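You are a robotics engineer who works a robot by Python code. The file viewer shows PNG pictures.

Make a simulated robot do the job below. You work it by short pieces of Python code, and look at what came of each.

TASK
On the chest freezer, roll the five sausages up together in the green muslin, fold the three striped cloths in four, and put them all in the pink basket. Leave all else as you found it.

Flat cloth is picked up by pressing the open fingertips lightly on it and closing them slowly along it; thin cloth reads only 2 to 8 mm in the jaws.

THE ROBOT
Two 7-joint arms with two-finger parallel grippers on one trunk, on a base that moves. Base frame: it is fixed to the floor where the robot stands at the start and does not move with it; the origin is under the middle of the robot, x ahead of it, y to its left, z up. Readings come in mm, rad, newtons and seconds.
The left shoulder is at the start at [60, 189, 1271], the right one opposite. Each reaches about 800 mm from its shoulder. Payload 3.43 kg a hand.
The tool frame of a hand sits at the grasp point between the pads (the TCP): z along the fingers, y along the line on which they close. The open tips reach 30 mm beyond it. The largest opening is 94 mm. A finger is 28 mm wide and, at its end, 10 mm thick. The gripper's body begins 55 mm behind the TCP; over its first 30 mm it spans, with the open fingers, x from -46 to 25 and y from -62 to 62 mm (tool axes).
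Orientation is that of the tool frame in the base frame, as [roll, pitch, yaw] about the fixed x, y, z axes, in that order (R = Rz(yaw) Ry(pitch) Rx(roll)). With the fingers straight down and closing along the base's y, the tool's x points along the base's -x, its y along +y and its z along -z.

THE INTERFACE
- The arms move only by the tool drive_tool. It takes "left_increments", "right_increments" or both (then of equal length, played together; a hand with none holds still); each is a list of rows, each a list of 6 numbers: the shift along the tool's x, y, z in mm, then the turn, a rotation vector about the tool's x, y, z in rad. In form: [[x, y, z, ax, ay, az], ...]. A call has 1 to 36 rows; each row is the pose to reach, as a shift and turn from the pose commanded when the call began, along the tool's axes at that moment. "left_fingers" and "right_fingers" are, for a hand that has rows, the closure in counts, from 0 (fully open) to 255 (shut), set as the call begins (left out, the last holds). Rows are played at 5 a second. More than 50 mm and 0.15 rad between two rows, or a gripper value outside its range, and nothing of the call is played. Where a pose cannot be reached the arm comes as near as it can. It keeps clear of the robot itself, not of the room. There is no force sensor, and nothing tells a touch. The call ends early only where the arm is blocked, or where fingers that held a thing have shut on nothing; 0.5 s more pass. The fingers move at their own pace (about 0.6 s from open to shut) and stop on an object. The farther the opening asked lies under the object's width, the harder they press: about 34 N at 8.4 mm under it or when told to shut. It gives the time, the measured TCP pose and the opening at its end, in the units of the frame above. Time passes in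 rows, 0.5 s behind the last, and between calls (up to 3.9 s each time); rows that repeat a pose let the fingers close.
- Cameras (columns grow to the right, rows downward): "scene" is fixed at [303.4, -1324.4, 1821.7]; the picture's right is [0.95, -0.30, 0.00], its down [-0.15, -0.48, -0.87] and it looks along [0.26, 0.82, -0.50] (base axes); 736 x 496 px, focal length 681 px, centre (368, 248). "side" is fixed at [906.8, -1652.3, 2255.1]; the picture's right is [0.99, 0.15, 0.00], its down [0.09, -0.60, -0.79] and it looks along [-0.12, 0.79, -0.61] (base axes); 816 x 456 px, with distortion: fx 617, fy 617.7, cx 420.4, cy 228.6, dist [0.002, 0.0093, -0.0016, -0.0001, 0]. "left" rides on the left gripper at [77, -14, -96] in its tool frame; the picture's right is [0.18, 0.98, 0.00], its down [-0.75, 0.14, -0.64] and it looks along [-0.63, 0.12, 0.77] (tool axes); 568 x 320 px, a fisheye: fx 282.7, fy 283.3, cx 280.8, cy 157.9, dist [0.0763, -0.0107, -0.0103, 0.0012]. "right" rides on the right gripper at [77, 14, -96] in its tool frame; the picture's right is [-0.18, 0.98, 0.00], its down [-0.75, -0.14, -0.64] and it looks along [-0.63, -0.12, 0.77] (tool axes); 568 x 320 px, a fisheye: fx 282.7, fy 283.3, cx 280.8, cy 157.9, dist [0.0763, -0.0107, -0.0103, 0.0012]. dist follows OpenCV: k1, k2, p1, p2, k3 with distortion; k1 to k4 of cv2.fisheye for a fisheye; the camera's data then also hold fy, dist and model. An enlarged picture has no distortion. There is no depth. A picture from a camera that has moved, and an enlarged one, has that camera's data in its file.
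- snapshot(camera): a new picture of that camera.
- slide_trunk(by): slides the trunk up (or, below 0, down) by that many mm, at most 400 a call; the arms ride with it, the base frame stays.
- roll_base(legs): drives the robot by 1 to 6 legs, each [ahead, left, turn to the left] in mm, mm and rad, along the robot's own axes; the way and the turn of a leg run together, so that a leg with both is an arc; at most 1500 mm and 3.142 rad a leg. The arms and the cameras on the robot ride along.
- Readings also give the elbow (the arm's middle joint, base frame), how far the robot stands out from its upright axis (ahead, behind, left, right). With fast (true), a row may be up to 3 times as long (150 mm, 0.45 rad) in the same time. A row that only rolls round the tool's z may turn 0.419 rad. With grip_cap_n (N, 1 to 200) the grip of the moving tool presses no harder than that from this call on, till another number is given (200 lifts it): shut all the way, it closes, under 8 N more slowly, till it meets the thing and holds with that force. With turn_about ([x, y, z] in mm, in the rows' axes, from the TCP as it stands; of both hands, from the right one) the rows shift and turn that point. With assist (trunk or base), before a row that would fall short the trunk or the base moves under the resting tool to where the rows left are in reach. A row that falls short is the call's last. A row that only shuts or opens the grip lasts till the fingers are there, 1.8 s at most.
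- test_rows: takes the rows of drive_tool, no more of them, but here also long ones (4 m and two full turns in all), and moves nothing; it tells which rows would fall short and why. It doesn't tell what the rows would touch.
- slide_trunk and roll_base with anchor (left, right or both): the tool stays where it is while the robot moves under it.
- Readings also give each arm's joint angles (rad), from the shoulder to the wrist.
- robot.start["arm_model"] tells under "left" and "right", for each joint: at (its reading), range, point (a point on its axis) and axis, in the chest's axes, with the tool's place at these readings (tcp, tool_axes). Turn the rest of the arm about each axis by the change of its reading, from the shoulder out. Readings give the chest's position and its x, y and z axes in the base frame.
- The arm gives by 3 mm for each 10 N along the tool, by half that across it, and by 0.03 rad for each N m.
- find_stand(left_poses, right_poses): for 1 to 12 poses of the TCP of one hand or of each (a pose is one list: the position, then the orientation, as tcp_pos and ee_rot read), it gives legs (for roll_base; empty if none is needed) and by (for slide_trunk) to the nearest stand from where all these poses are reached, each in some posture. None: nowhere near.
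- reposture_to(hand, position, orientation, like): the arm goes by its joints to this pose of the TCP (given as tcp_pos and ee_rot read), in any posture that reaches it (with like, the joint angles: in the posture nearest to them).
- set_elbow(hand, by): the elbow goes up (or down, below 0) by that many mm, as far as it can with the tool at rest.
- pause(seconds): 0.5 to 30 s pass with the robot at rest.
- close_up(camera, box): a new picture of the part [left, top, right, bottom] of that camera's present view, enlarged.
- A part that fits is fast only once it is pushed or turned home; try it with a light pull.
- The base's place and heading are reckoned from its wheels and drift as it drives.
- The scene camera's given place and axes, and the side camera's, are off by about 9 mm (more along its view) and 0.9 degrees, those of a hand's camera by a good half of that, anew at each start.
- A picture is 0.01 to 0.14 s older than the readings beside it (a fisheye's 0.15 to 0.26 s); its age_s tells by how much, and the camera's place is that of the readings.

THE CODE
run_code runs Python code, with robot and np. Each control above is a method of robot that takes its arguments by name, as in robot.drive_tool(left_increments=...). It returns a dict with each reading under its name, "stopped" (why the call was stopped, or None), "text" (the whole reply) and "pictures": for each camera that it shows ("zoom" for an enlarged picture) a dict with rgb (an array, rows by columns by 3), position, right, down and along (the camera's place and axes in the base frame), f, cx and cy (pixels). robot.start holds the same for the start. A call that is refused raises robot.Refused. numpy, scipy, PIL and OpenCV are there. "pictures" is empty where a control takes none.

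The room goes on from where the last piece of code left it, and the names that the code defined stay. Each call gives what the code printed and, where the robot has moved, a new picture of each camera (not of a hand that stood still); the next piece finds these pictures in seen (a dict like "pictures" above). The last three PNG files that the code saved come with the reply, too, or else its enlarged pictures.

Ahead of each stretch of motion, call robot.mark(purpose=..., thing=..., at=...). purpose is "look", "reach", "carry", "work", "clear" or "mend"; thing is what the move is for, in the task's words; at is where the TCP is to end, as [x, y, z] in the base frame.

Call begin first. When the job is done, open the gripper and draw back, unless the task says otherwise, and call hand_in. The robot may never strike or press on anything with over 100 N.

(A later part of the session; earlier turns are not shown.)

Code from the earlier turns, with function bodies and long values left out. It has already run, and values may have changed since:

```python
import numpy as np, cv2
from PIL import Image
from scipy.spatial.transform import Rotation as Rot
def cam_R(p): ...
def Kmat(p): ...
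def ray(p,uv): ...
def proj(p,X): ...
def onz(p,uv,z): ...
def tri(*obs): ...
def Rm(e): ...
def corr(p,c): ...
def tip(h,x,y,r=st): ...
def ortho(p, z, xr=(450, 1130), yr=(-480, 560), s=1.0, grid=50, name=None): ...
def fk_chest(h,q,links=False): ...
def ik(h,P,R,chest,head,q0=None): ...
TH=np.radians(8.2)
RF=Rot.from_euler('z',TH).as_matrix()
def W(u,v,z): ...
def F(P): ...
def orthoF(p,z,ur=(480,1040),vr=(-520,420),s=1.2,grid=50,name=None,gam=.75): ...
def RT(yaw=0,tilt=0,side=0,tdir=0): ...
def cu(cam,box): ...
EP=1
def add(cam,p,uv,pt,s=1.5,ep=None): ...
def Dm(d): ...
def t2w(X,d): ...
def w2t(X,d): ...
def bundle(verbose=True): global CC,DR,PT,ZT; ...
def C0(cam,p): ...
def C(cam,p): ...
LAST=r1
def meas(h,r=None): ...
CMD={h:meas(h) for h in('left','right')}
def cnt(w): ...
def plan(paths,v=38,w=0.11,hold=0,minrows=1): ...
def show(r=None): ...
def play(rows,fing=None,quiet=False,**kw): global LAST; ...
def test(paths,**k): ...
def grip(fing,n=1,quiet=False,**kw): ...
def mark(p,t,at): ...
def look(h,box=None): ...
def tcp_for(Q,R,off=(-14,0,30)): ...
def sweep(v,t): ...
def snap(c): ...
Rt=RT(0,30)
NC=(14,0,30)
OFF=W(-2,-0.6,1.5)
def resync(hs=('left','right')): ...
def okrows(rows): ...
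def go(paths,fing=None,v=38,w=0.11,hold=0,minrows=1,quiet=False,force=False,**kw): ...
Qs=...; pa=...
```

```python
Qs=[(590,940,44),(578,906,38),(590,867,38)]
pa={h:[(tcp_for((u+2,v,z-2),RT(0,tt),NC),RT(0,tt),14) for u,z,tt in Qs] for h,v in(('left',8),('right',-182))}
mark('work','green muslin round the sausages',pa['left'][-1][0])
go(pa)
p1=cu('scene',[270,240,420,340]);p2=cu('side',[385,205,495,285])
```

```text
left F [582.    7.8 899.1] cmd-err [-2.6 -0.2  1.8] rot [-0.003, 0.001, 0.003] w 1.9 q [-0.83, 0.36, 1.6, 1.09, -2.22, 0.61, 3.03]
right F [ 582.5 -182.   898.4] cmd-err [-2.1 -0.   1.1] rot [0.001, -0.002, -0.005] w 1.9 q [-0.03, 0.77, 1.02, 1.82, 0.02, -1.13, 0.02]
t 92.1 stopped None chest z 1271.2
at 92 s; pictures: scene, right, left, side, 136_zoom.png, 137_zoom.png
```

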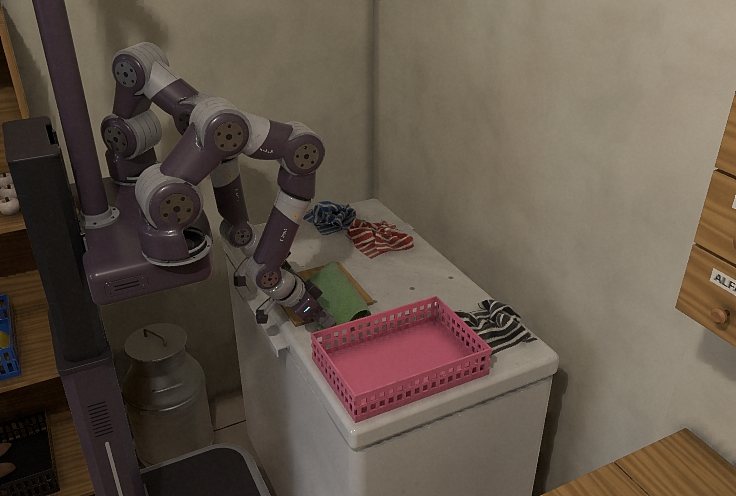

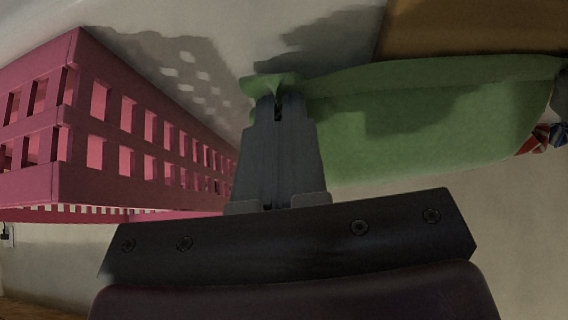

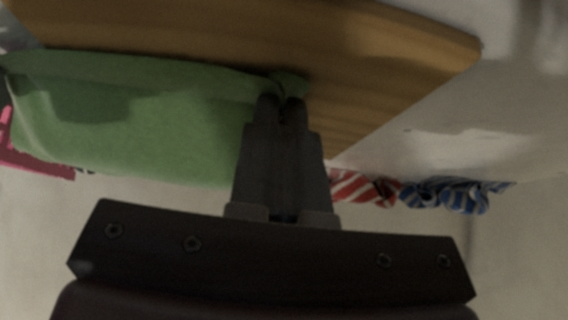

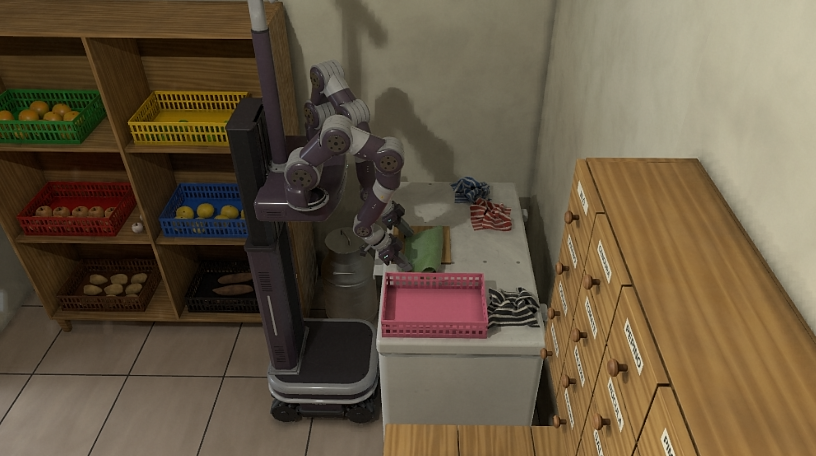

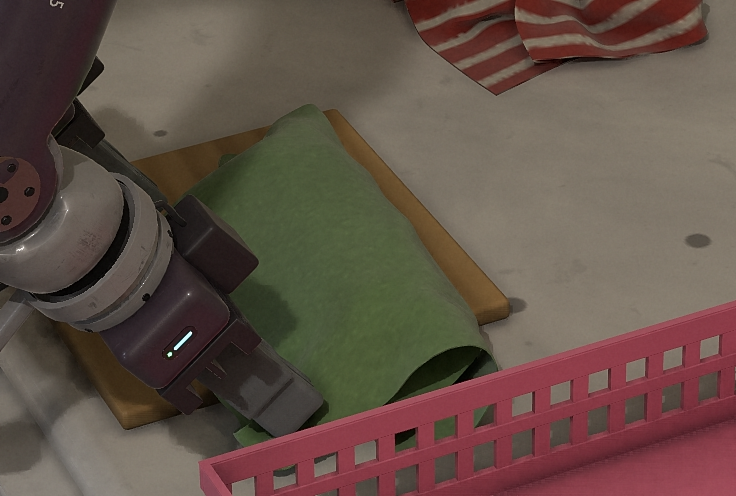

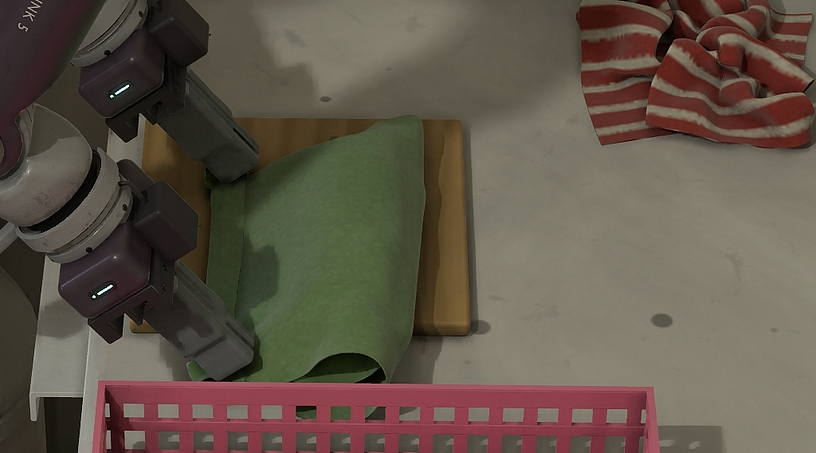

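```python
mark('clear','green muslin',(600,120,1000))
grip({'left':30,'right':30},quiet=True)
pa={'left':[(tcp_for((574,8,875),RT(0,26),NC),RT(0,26),14),((575,15,950),RT(0,10),28),((600,130,1000),RT(0,0),38)],
    'right':[(tcp_for((574,-182,875),RT(0,26),NC),RT(0,26),14),((575,-180,955),RT(10,10),28),((630,-140,1000),RT(60,0),38)]}
test(pa)
go(pa)
p1=cu('scene',[270,240,420,340]);p2=cu('side',[385,205,495,285])
```

```text
15 rows: left hand would fall short: row 11 (row 11: the arm can't take that pose from this posture; short by 7.0 mm and 0.0 rad; another posture of the arm reaches the last pose; with assist the robot looks for a place from which the rows are in reach)
Traceback (most recent call last):
  File "code39", line 7, in <module>
    go(pa)
    ~~^^^^
  File "code37", line 14, in go
    if not ok and not force: raise RuntimeError('not played: '+txt)
                             ^^^^^^^^^^^^^^^^^^^^^^^^^^^^^^^^^^^^^^
RuntimeError: not played: left hand would fall short: row 11 (row 11: the arm can't take that pose from this posture; short by 7.0 mm and 0.0 rad; another posture of the arm reaches the last pose; with assist the robot looks for a place from which the rows are in reach)
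at 93 s; pictures: scene, right, left, side
```

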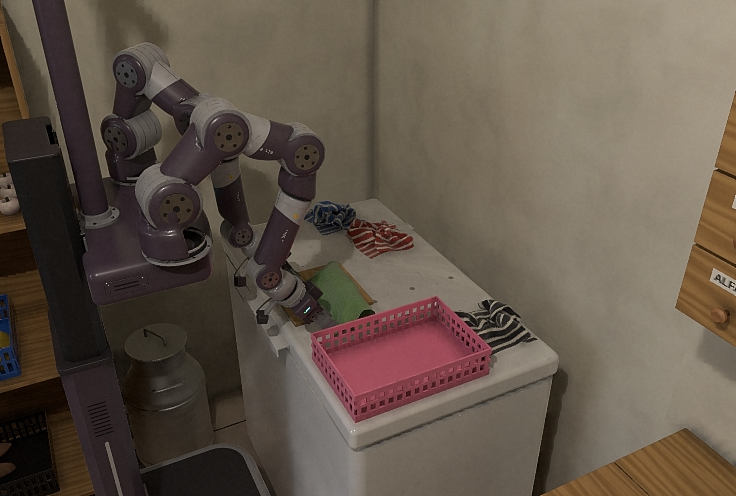

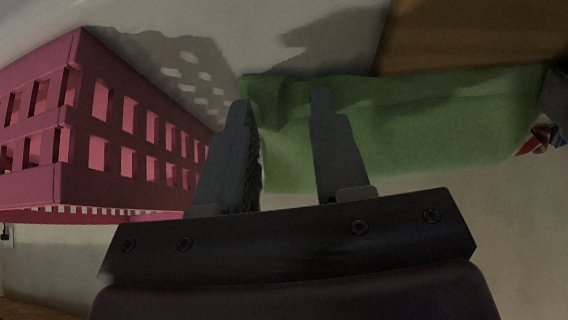

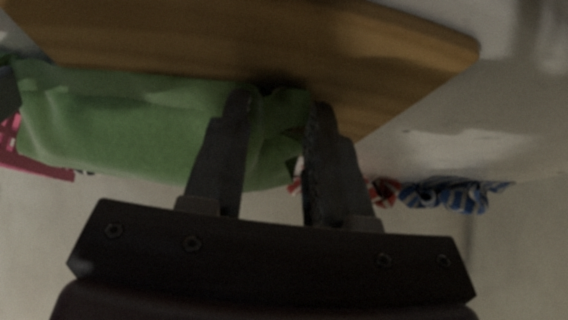

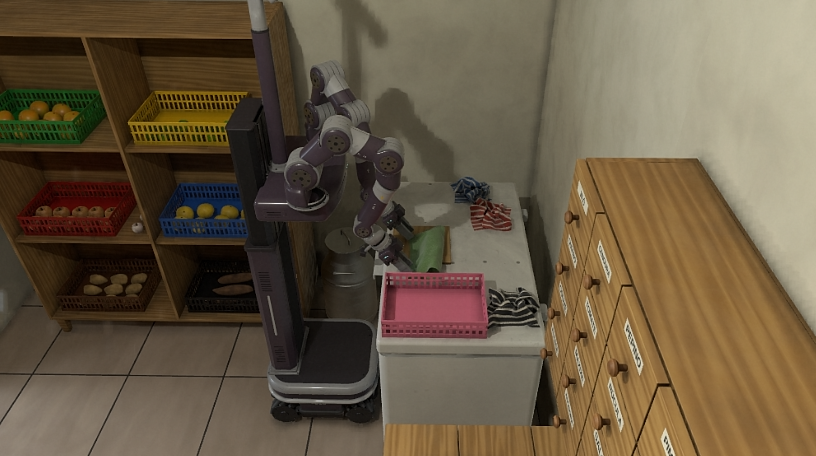

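```python
pa={'left':[(tcp_for((576,8,876),RT(0,28),NC),RT(0,28),14),((578,12,950),RT(0,24),28),((590,20,1000),RT(0,22),38)],
    'right':[(tcp_for((574,-182,875),RT(0,26),NC),RT(0,26),14),((575,-180,955),RT(10,10),28),((630,-170,1000),RT(60,0),38)]}
go(pa)
def eul(R): return [float(a) for a in Rot.from_matrix(R).as_euler('xyz')]
def repost(h,P,R,like=None):
    global LAST
    kw={} if like is None else {'like':[float(a) for a in like]}
    LAST=robot.reposture_to(hand=h,position=[float(a) for a in W(*P)],orientation=eul(R),**kw);CMD[h]=(W(*P),R);show()
q,e=ik('left',W(620,230,1030),RT(0,0),np.array(LAST['chest position']),TH);print(q.round(2).tolist(),e)
repost('left',(620,230,1030),RT(0,0),q)
p1=cu('scene',[270,240,420,340]);p2=cu('side',[385,205,495,285])
```

```text
left F [ 587.9   19.7 1000.1] cmd-err [-2.1 -0.3  0.1] rot [0.001, -0.003, 0.004] w 30.1 q [-0.66, 0.12, 1.14, 1.64, -1.84, 0.25, 2.48]
right F [ 628.3 -171.  1001.4] cmd-err [-1.7 -1.   1.4] rot [0.001, 0.001, -0.006] w 30.1 q [-0.05, 0.46, 0.63, 1.76, -0.0, 0.29, -1.0]
t 97.0 stopped None chest z 1270.7
[0.12, 0.46, 0.46, 1.91, 0.0, 0.31, -0.12] 0.00015267528078917065
left F [ 619.9  230.4 1029.8] cmd-err [-0.1  0.4 -0.2] rot [0.002, 0.002, -0.002] w 30.1 q [0.12, 0.42, 0.54, 1.86, -0.01, 0.31, -0.11]
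right F [ 628.2 -170.  1001. ] cmd-err [-1.8 -0.   1. ] rot [0.0, 0.001, -0.006] w 30.1 q [-0.05, 0.41, 0.74, 1.68, -0.0, 0.31, -0.99]
t 99.8 stopped None chest z 1275.2
at 100 s; pictures: scene, right, left, side, 146_zoom.png, 147_zoom.png
```

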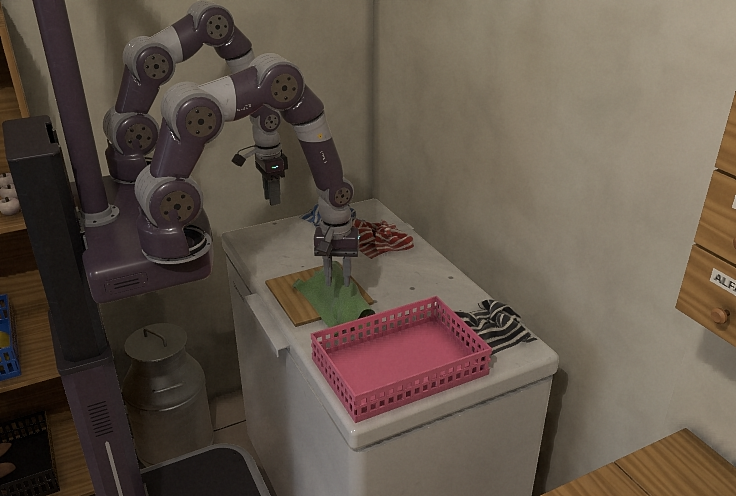

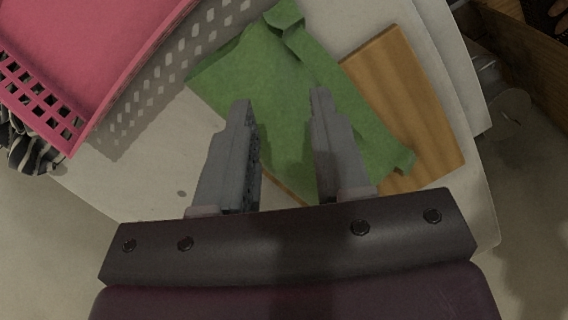

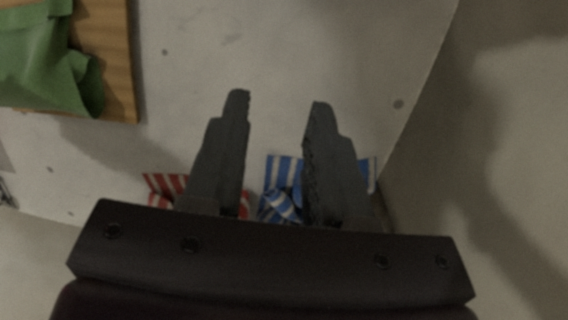

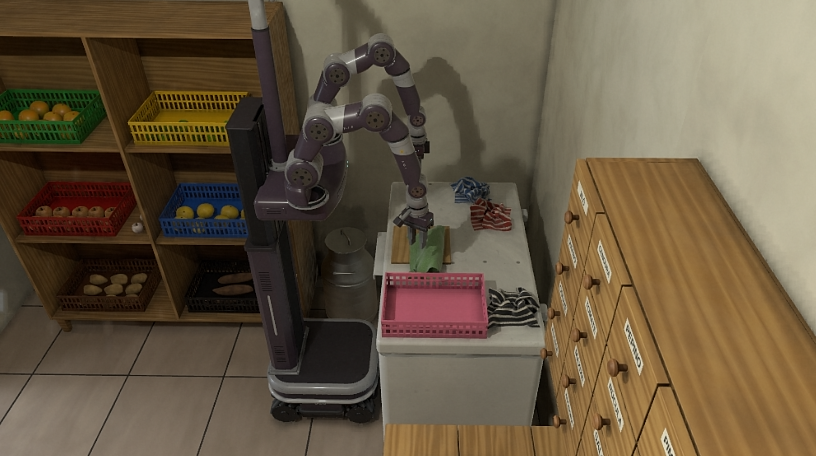

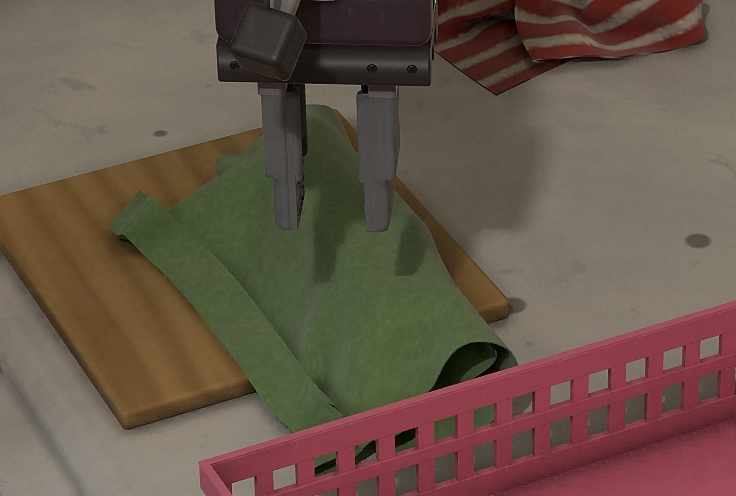

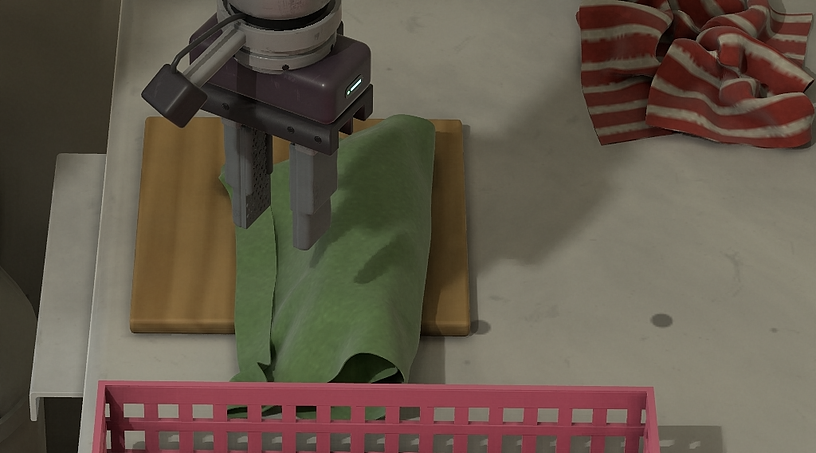

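```python
CMD['left']=(CMD['left'][0],CMD['left'][1])
orthoF(C('side',cu('side',[395,215,475,290])),872,ur=(560,780),vr=(-240,90),s=3,grid=20,name='o1.png',gam=.6);
orthoF(snap('right'),872,ur=(560,780),vr=(-240,90),s=3,grid=20,name='o2.png',gam=.6);
p=cu('side',[412,252,452,284]);Image.fromarray(np.clip((p['rgb']/255.)**.5*300,0,255).astype(np.uint8)).save('o3.png')
```

```text
at 100 s; pictures: o1.png, o2.png, o3.png
```

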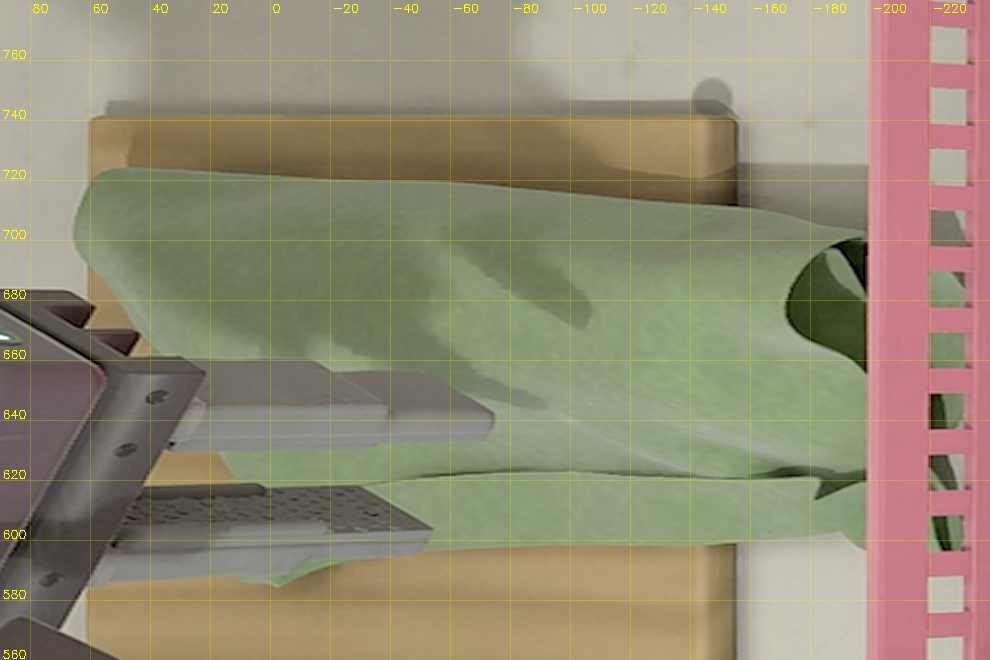

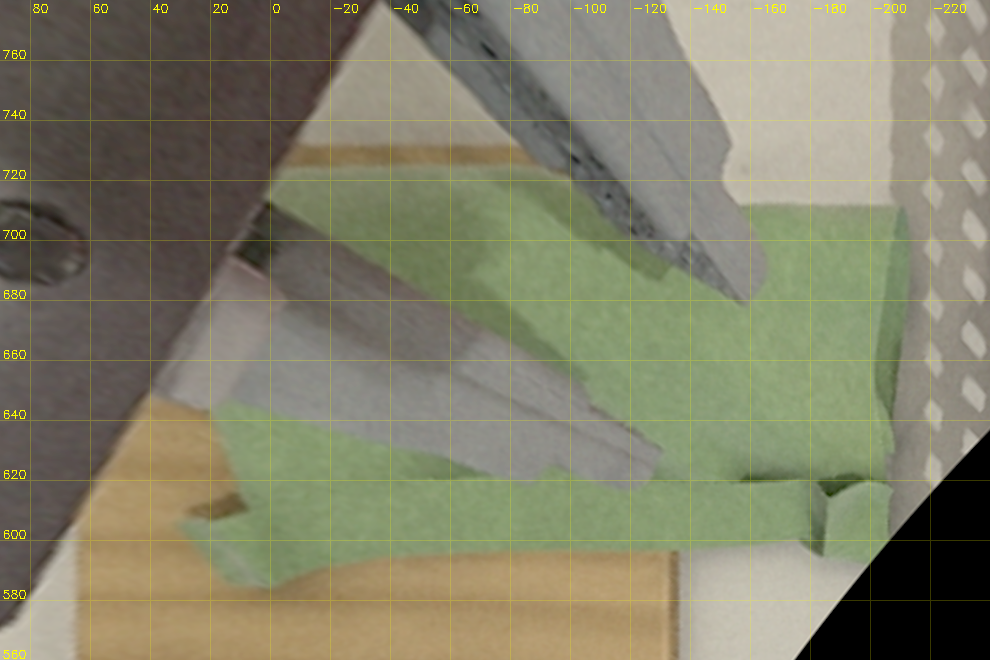

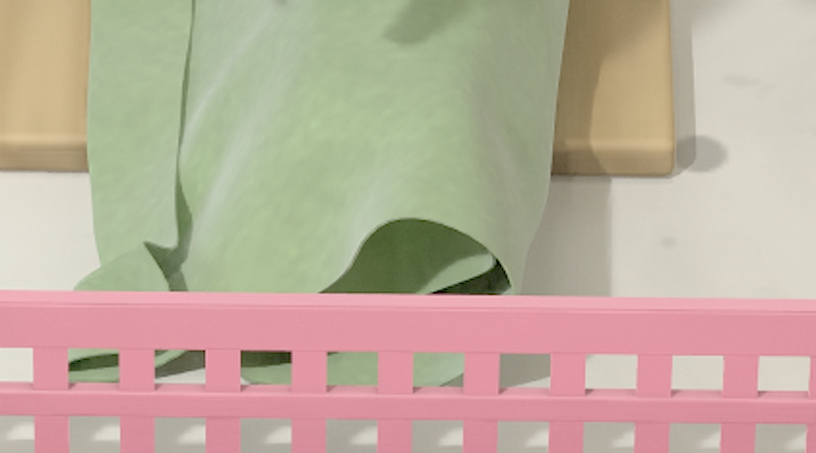

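```python
mark('reach','muslin roll',(679,-84,894))
Rr=RT(86.5)
go({'right':[((672,-92,955),Rr),((679,-84,920),Rr,20),((679,-84,894),Rr,8)]},fing={'right':94})
pr=cu('right',[130,0,440,200]);p2=cu('side',[395,205,485,285])
```

```text
left F [ 620.3  230.4 1030. ] cmd-err [0.3 0.4 0. ] rot [0.002, 0.002, -0.002] w 30.1 q [0.12, 0.42, 0.54, 1.86, -0.01, 0.31, -0.11]
right F [677.5 -85.  895.3] cmd-err [-1.5 -1.   1.3] rot [0.002, -0.002, -0.003] w 94.1 q [-0.26, 0.87, 0.67, 1.28, 0.0, 0.32, -1.25]
t 103.0 stopped None chest z 1275.2
at 103 s; pictures: scene, right, side, 154_zoom.png, 155_zoom.png
```

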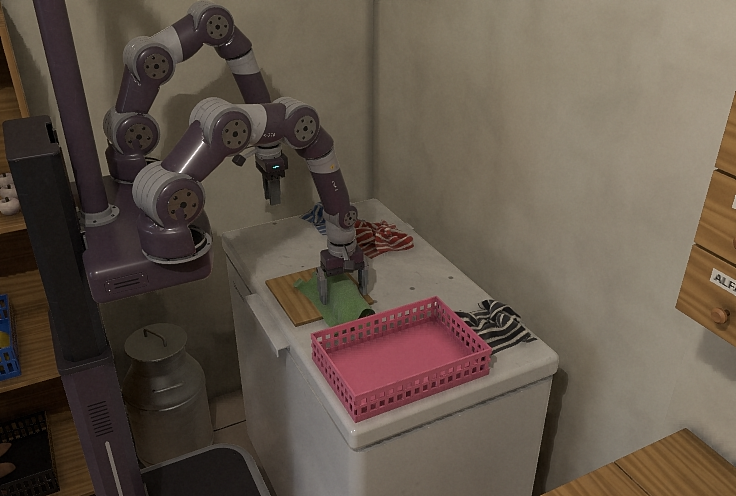

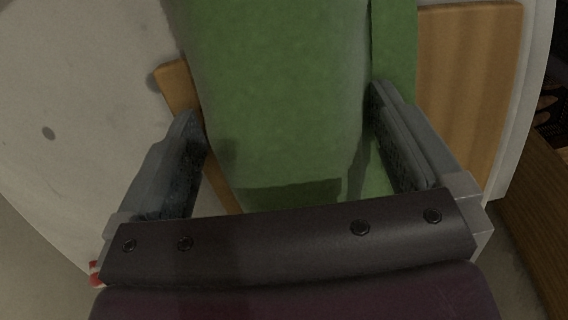

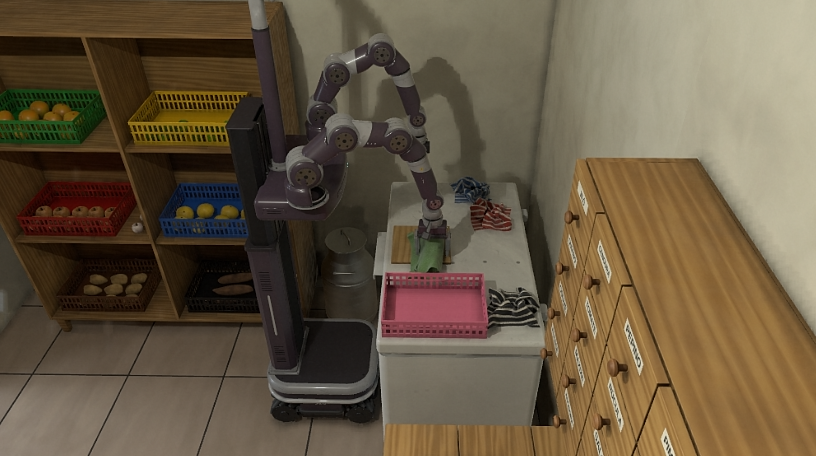

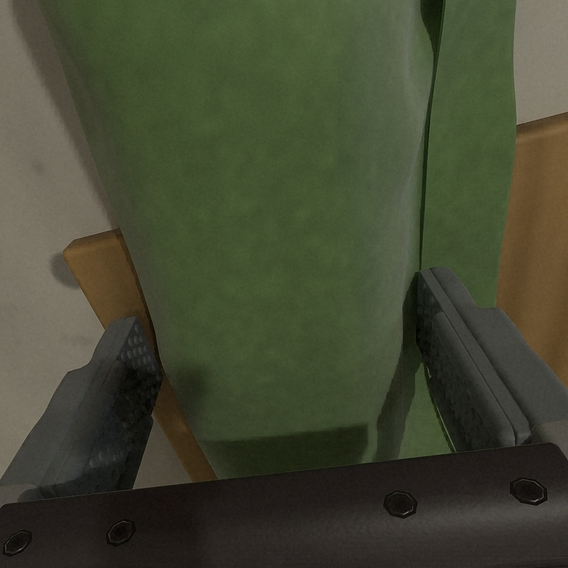

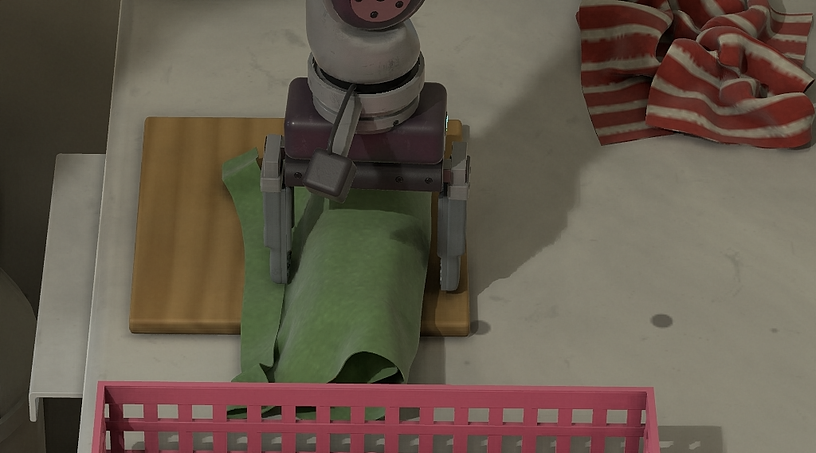

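```python
go({'right':[((679,-84,892.3),Rr,5)]},fing={'right':0},grip_cap_n=18,hold=5)
pr=cu('right',[130,0,440,200]);p2=cu('side',[395,205,485,285])
```

```text
left F [ 620.3  230.4 1030. ] cmd-err [0.3 0.4 0. ] rot [0.002, 0.002, -0.002] w 30.1 q [0.12, 0.42, 0.54, 1.86, -0.01, 0.31, -0.11]
right F [677.2 -85.7 893.7] cmd-err [-1.8 -1.7  1.4] rot [-0.004, -0.001, -0.005] w 71.0 q [-0.26, 0.88, 0.67, 1.28, -0.01, 0.32, -1.24]
t 105.5 stopped None chest z 1275.2
at 106 s; pictures: scene, right, side, 159_zoom.png, 160_zoom.png
```

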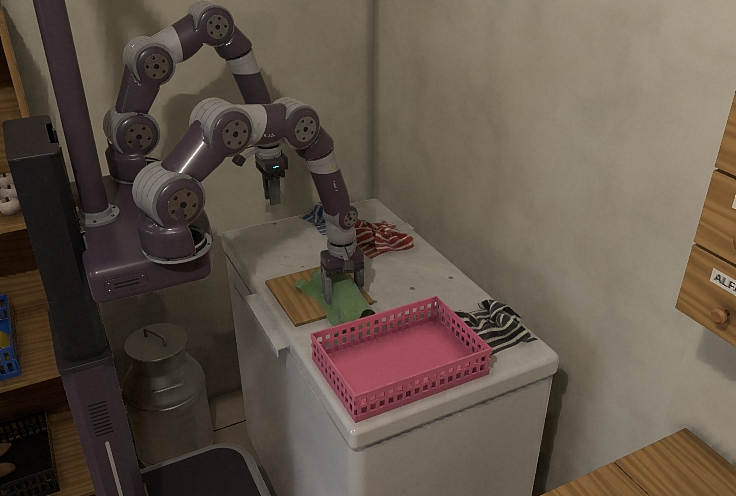

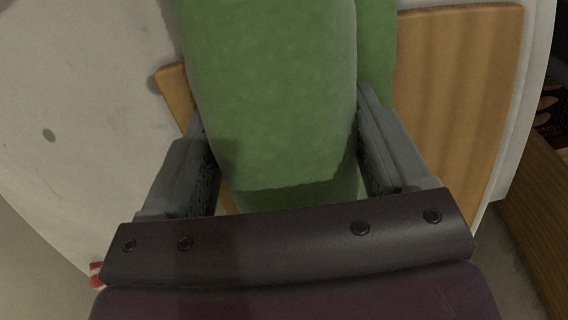

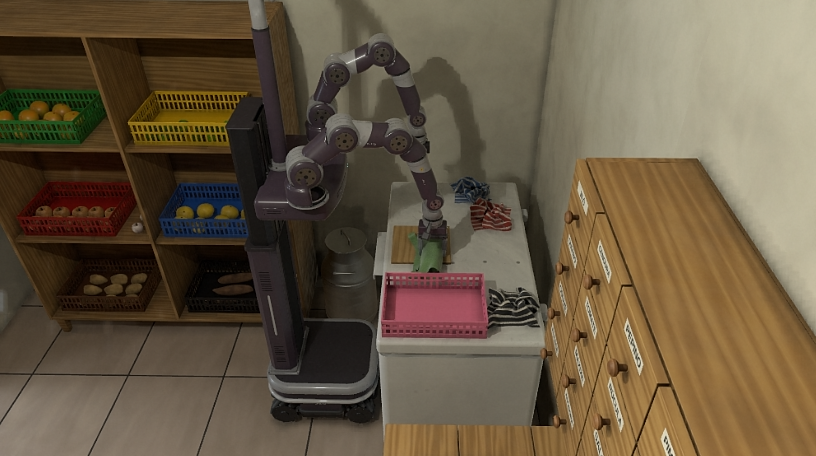

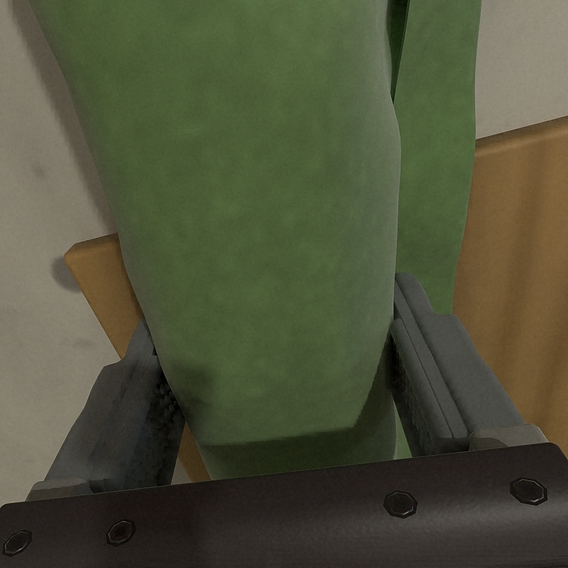

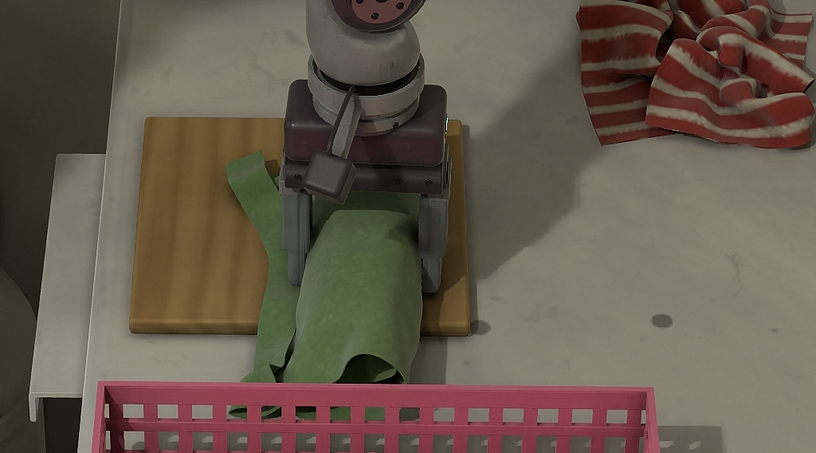

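```python
mark('work','muslin roll',(835,-88,945))
go({'right':[((679,-84,925),Rr,12),((740,-86,955),RT(89,8),22),((835,-88,945),RT(90,20),22)]})
p1=cu('scene',[320,220,450,330]);p2=cu('side',[420,205,520,285])
```

```text
left F [ 620.4  230.4 1029.7] cmd-err [ 0.4  0.4 -0.3] rot [0.004, 0.002, -0.002] w 30.1 q [0.12, 0.42, 0.55, 1.87, -0.01, 0.31, -0.11]
right F [834.  -90.2 946.4] cmd-err [-1.  -2.2  1.4] rot [-0.004, -0.002, 0.002] w 71.0 q [-0.2, 0.99, 0.52, 1.0, -0.25, 0.3, -1.14]
t 108.4 stopped None chest z 1275.0
at 108 s; pictures: scene, right, side, 164_zoom.png, 165_zoom.png
```

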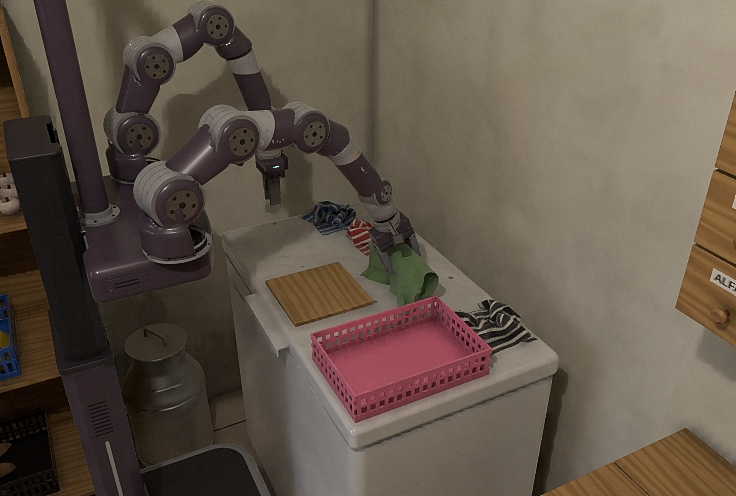

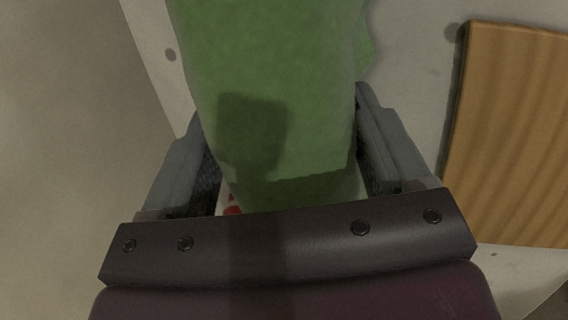

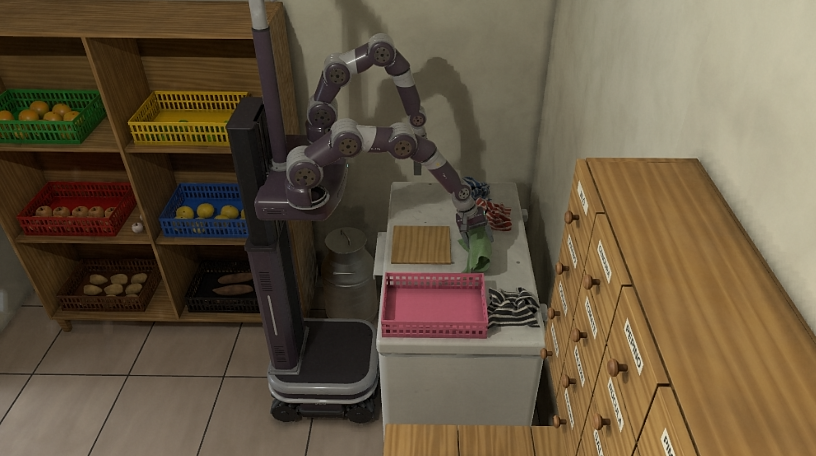

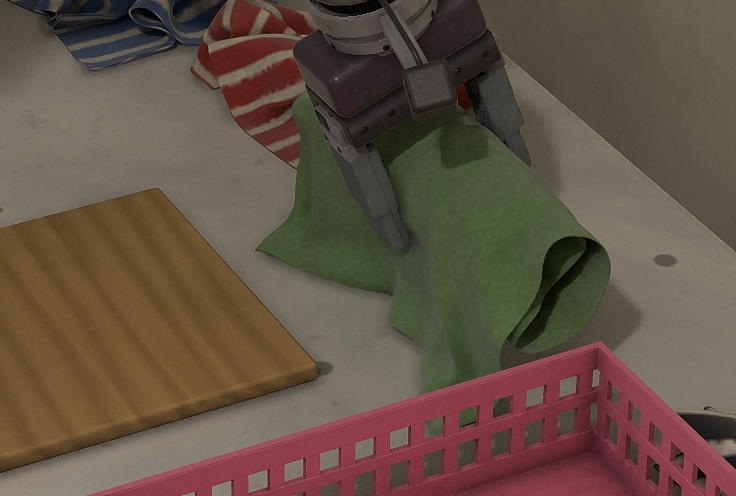

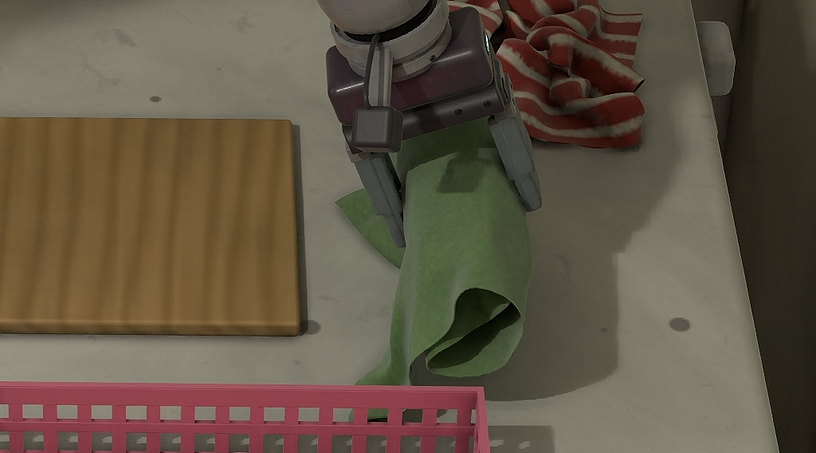

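```python
go({'right':[((868,-88,975),RT(90,24),18)]})
p1=cu('scene',[330,210,460,320]);p2=cu('side',[430,195,530,280])
```

```text
left F [ 620.5  230.4 1029.6] cmd-err [ 0.5  0.4 -0.4] rot [0.004, 0.002, -0.002] w 30.1 q [0.12, 0.42, 0.55, 1.87, -0.01, 0.31, -0.11]
right F [867.1 -90.  976.6] cmd-err [-0.9 -2.   1.6] rot [-0.0, -0.004, -0.007] w 71.0 q [-0.19, 1.0, 0.46, 0.95, -0.26, 0.32, -1.14]
t 109.6 stopped None chest z 1275.0
at 110 s; pictures: scene, right, side, 169_zoom.png, 170_zoom.png
```

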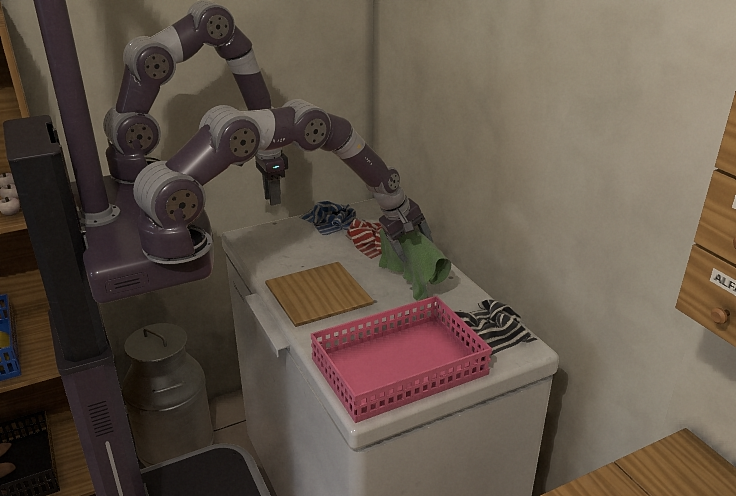

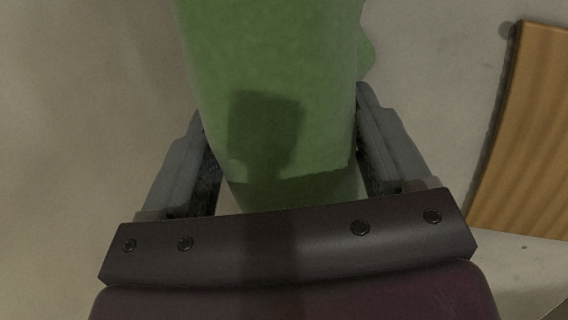

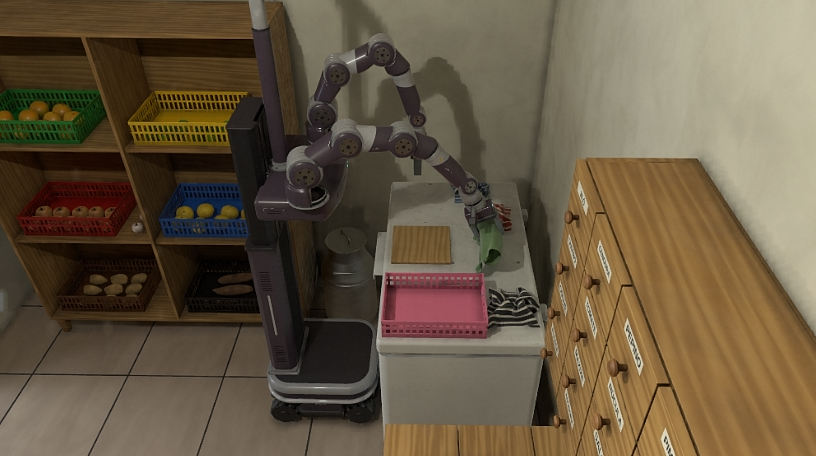

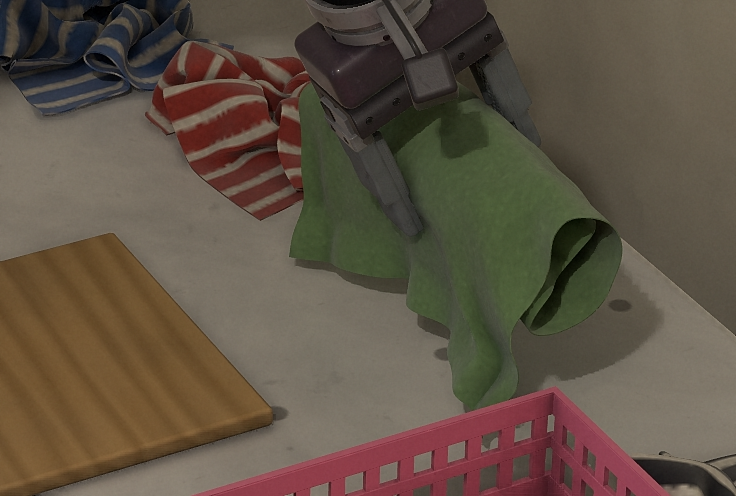

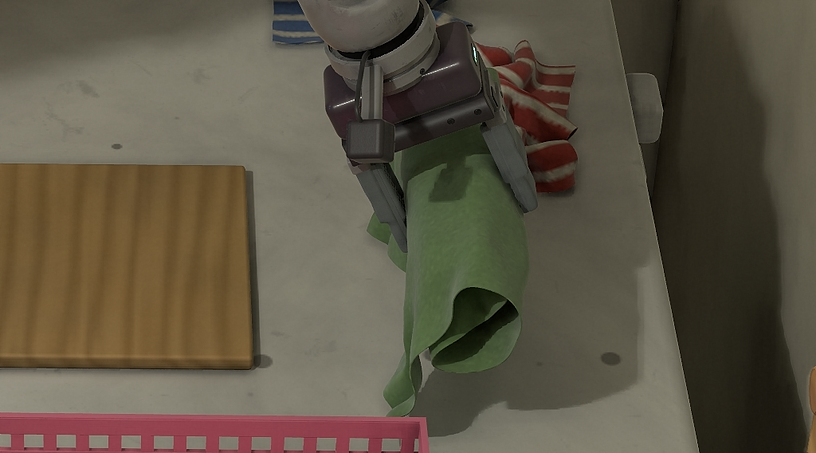

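```python
def tip_near(u,z,t): 
    R=RT(90,t);return (tcp_for((u,-88,z),R,(0,35.5,30)),R)
print(RF.T@RT(90,0)[:,1])
pa={'right':[(*tip_near(843,918,24),10),(*tip_near(822,904,22),12),(*tip_near(797,884,15),12),(*tip_near(776,864,5),10),(*tip_near(766,854,0),7)]}
print(pa['right'][-1][0])
mark('work','muslin roll',pa['right'][-1][0])
go(pa)
p1=cu('scene',[320,230,450,330]);p2=cu('side',[420,205,520,285])
```

```text
[-1.  0.  0.]
[801.5 -88.  884. ]
left F [ 620.5  230.4 1029.6] cmd-err [ 0.5  0.4 -0.4] rot [0.004, 0.002, -0.002] w 30.1 q [0.12, 0.42, 0.55, 1.87, -0.01, 0.31, -0.11]
right F [800.9 -89.6 885. ] cmd-err [-0.6 -1.6  1. ] rot [-0.005, -0.006, -0.0] w 70.4 q [-0.19, 1.33, 0.29, 0.78, -0.01, 0.73, -1.38]
t 112.8 stopped None chest z 1275.0
at 113 s; pictures: scene, right, side, 174_zoom.png, 175_zoom.png
```

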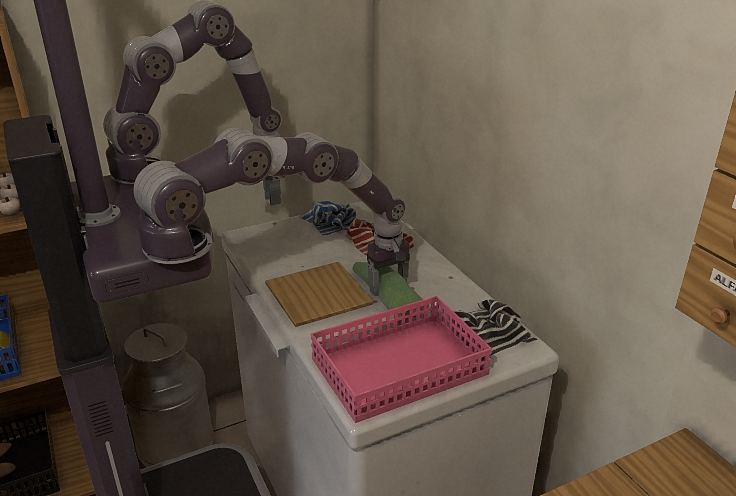

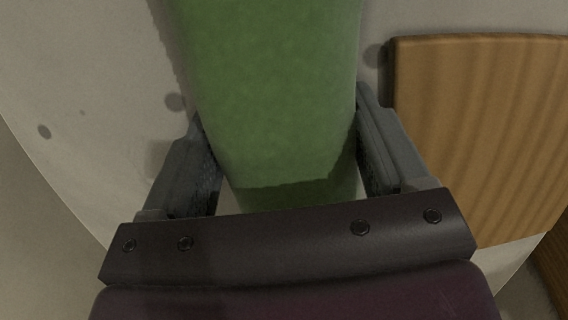

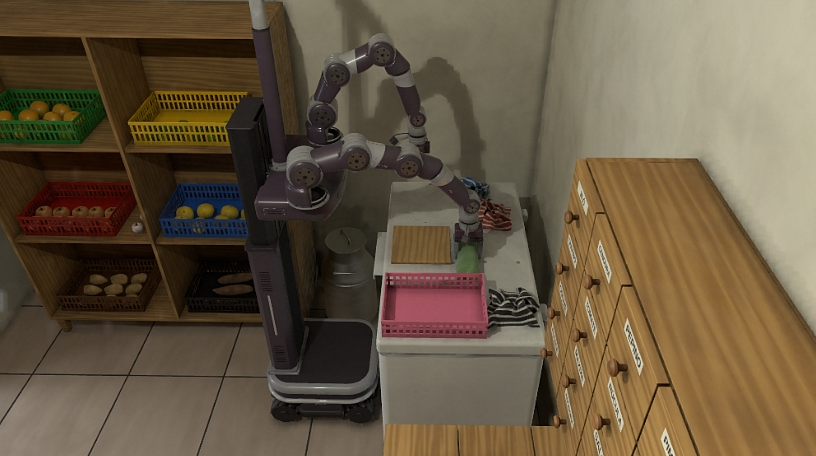

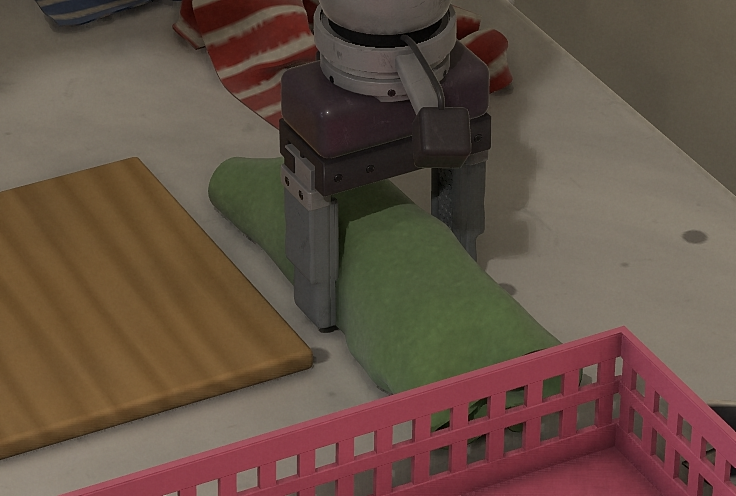

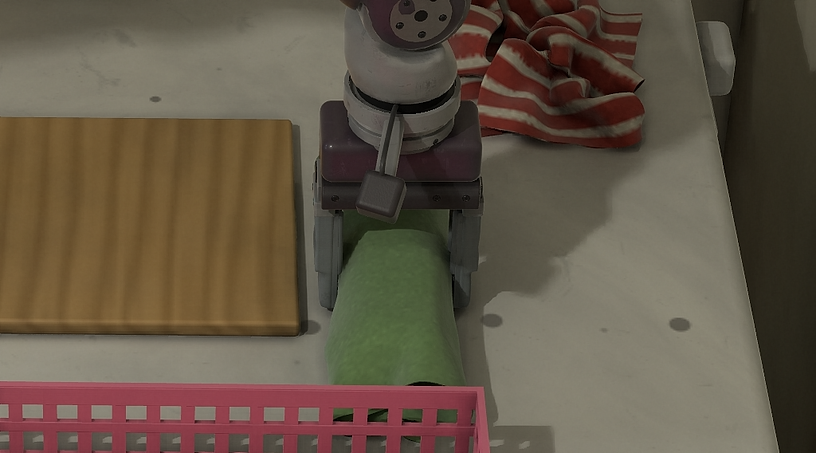

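```python
go({'right':[((801.5,-88,882.3),RT(90),4)]})
mark('clear','muslin roll',(740,-80,985))
grip({'right':84},quiet=True)
go({'right':[((800,-88,945),RT(90),16),((740,-80,990),RT(60,5),30)]})
p1=cu('scene',[320,230,450,330]);p2=cu('side',[420,205,520,285])
```

```text
left F [ 619.7  230.5 1030.1] cmd-err [-0.3  0.5  0.1] rot [0.002, -0.0, -0.002] w 30.1 q [0.12, 0.42, 0.55, 1.86, -0.01, 0.31, -0.11]
right F [801.4 -89.3 887.3] cmd-err [-0.1 -1.3  5. ] rot [-0.005, -0.007, -0.0] w 69.4 q [-0.19, 1.34, 0.29, 0.78, -0.01, 0.73, -1.38]
t 114.1 stopped None chest z 1275.1
left F [ 620.3  230.5 1029.8] cmd-err [ 0.3  0.5 -0.2] rot [0.002, 0.002, -0.002] w 30.1 q [0.12, 0.42, 0.54, 1.86, -0.01, 0.31, -0.11]
right F [738.1 -80.8 990.8] cmd-err [-1.9 -0.8  0.8] rot [0.0, -0.006, -0.006] w 84.5 q [-0.24, 0.73, 0.54, 1.31, -0.05, 0.47, -0.76]
t 117.3 stopped None chest z 1275.1
at 117 s; pictures: scene, right, side, 182_zoom.png, 183_zoom.png
```

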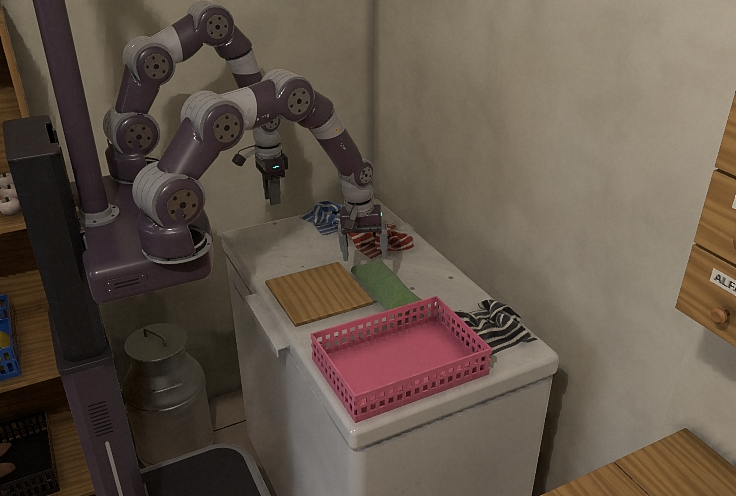

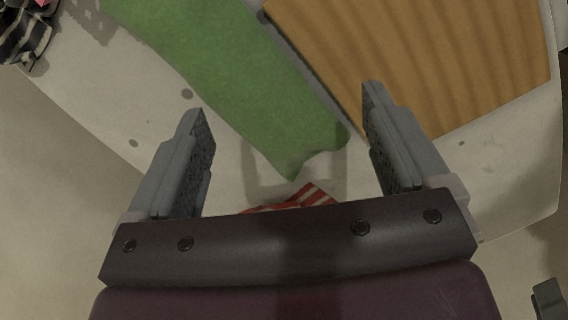

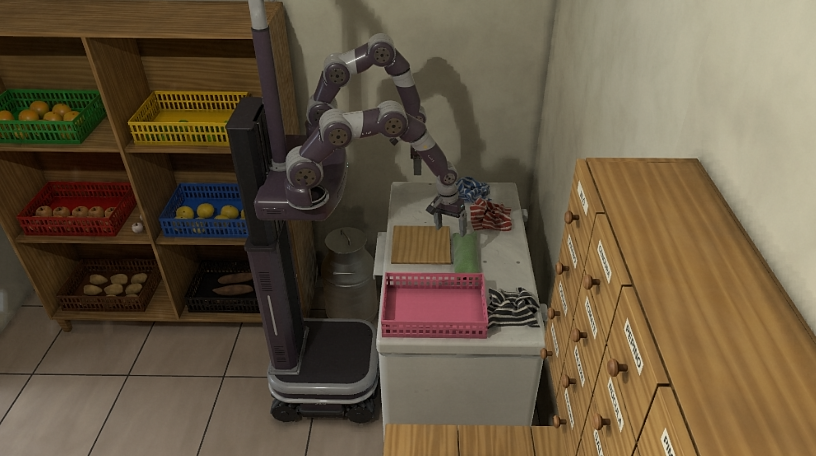

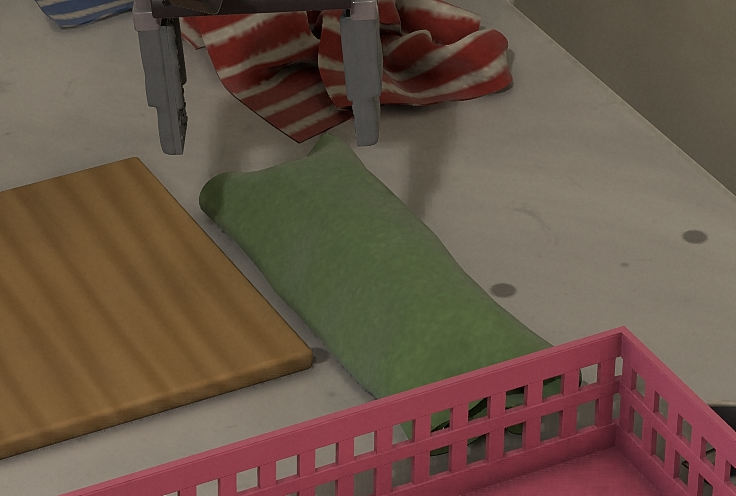

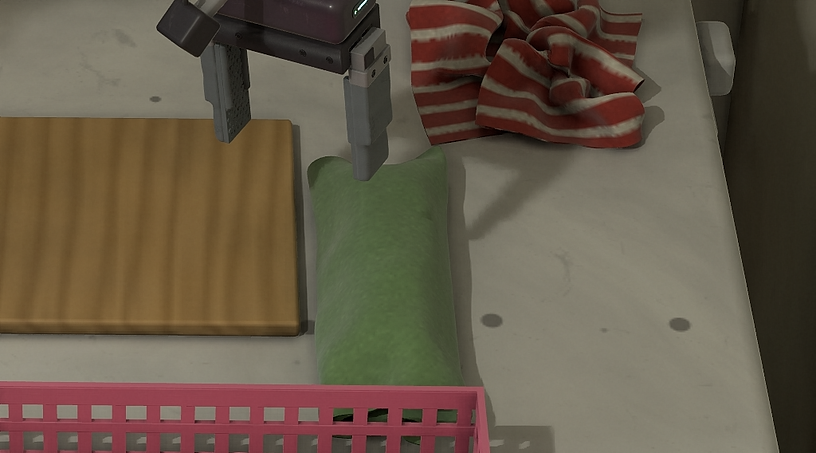

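```python
pa_=C('scene',cu('scene',[100,310,300,496]));pb_=C('side',cu('side',[255,215,415,435]))
def draw(p,pts,name,col=(255,255,0)):
    im=np.clip((p['rgb']/255.)**.6*280,0,255).astype(np.uint8).copy()
    for P in pts:
        uv=proj(p,np.array([W(*q) for q in P]))
        cv2.polylines(im,[np.round(np.atleast_2d(uv)).astype(np.int32)],False,col,1,cv2.LINE_AA)
    Image.fromarray(im).save(name)
an=np.linspace(0,2*np.pi,40)
cc=F(w2t(np.array([203.8,525.9,0]),DR[EP]));print(cc)
pts=[[(cc[0]+135*np.cos(a),cc[1]+135*np.sin(a),z) for a in an] for z in(0,250)]
pts+=[[(227+sx*230,5+sy*220,z) for sx,sy in((1,1),(1,-1),(-1,-1),(-1,1),(1,1))] for z in(150,)]
draw(pa_,pts,'o1.png');draw(pb_,pts,'o2.png')
```

```text
[280.5 493.6   0. ]
at 117 s; pictures: o1.png, o2.png
```

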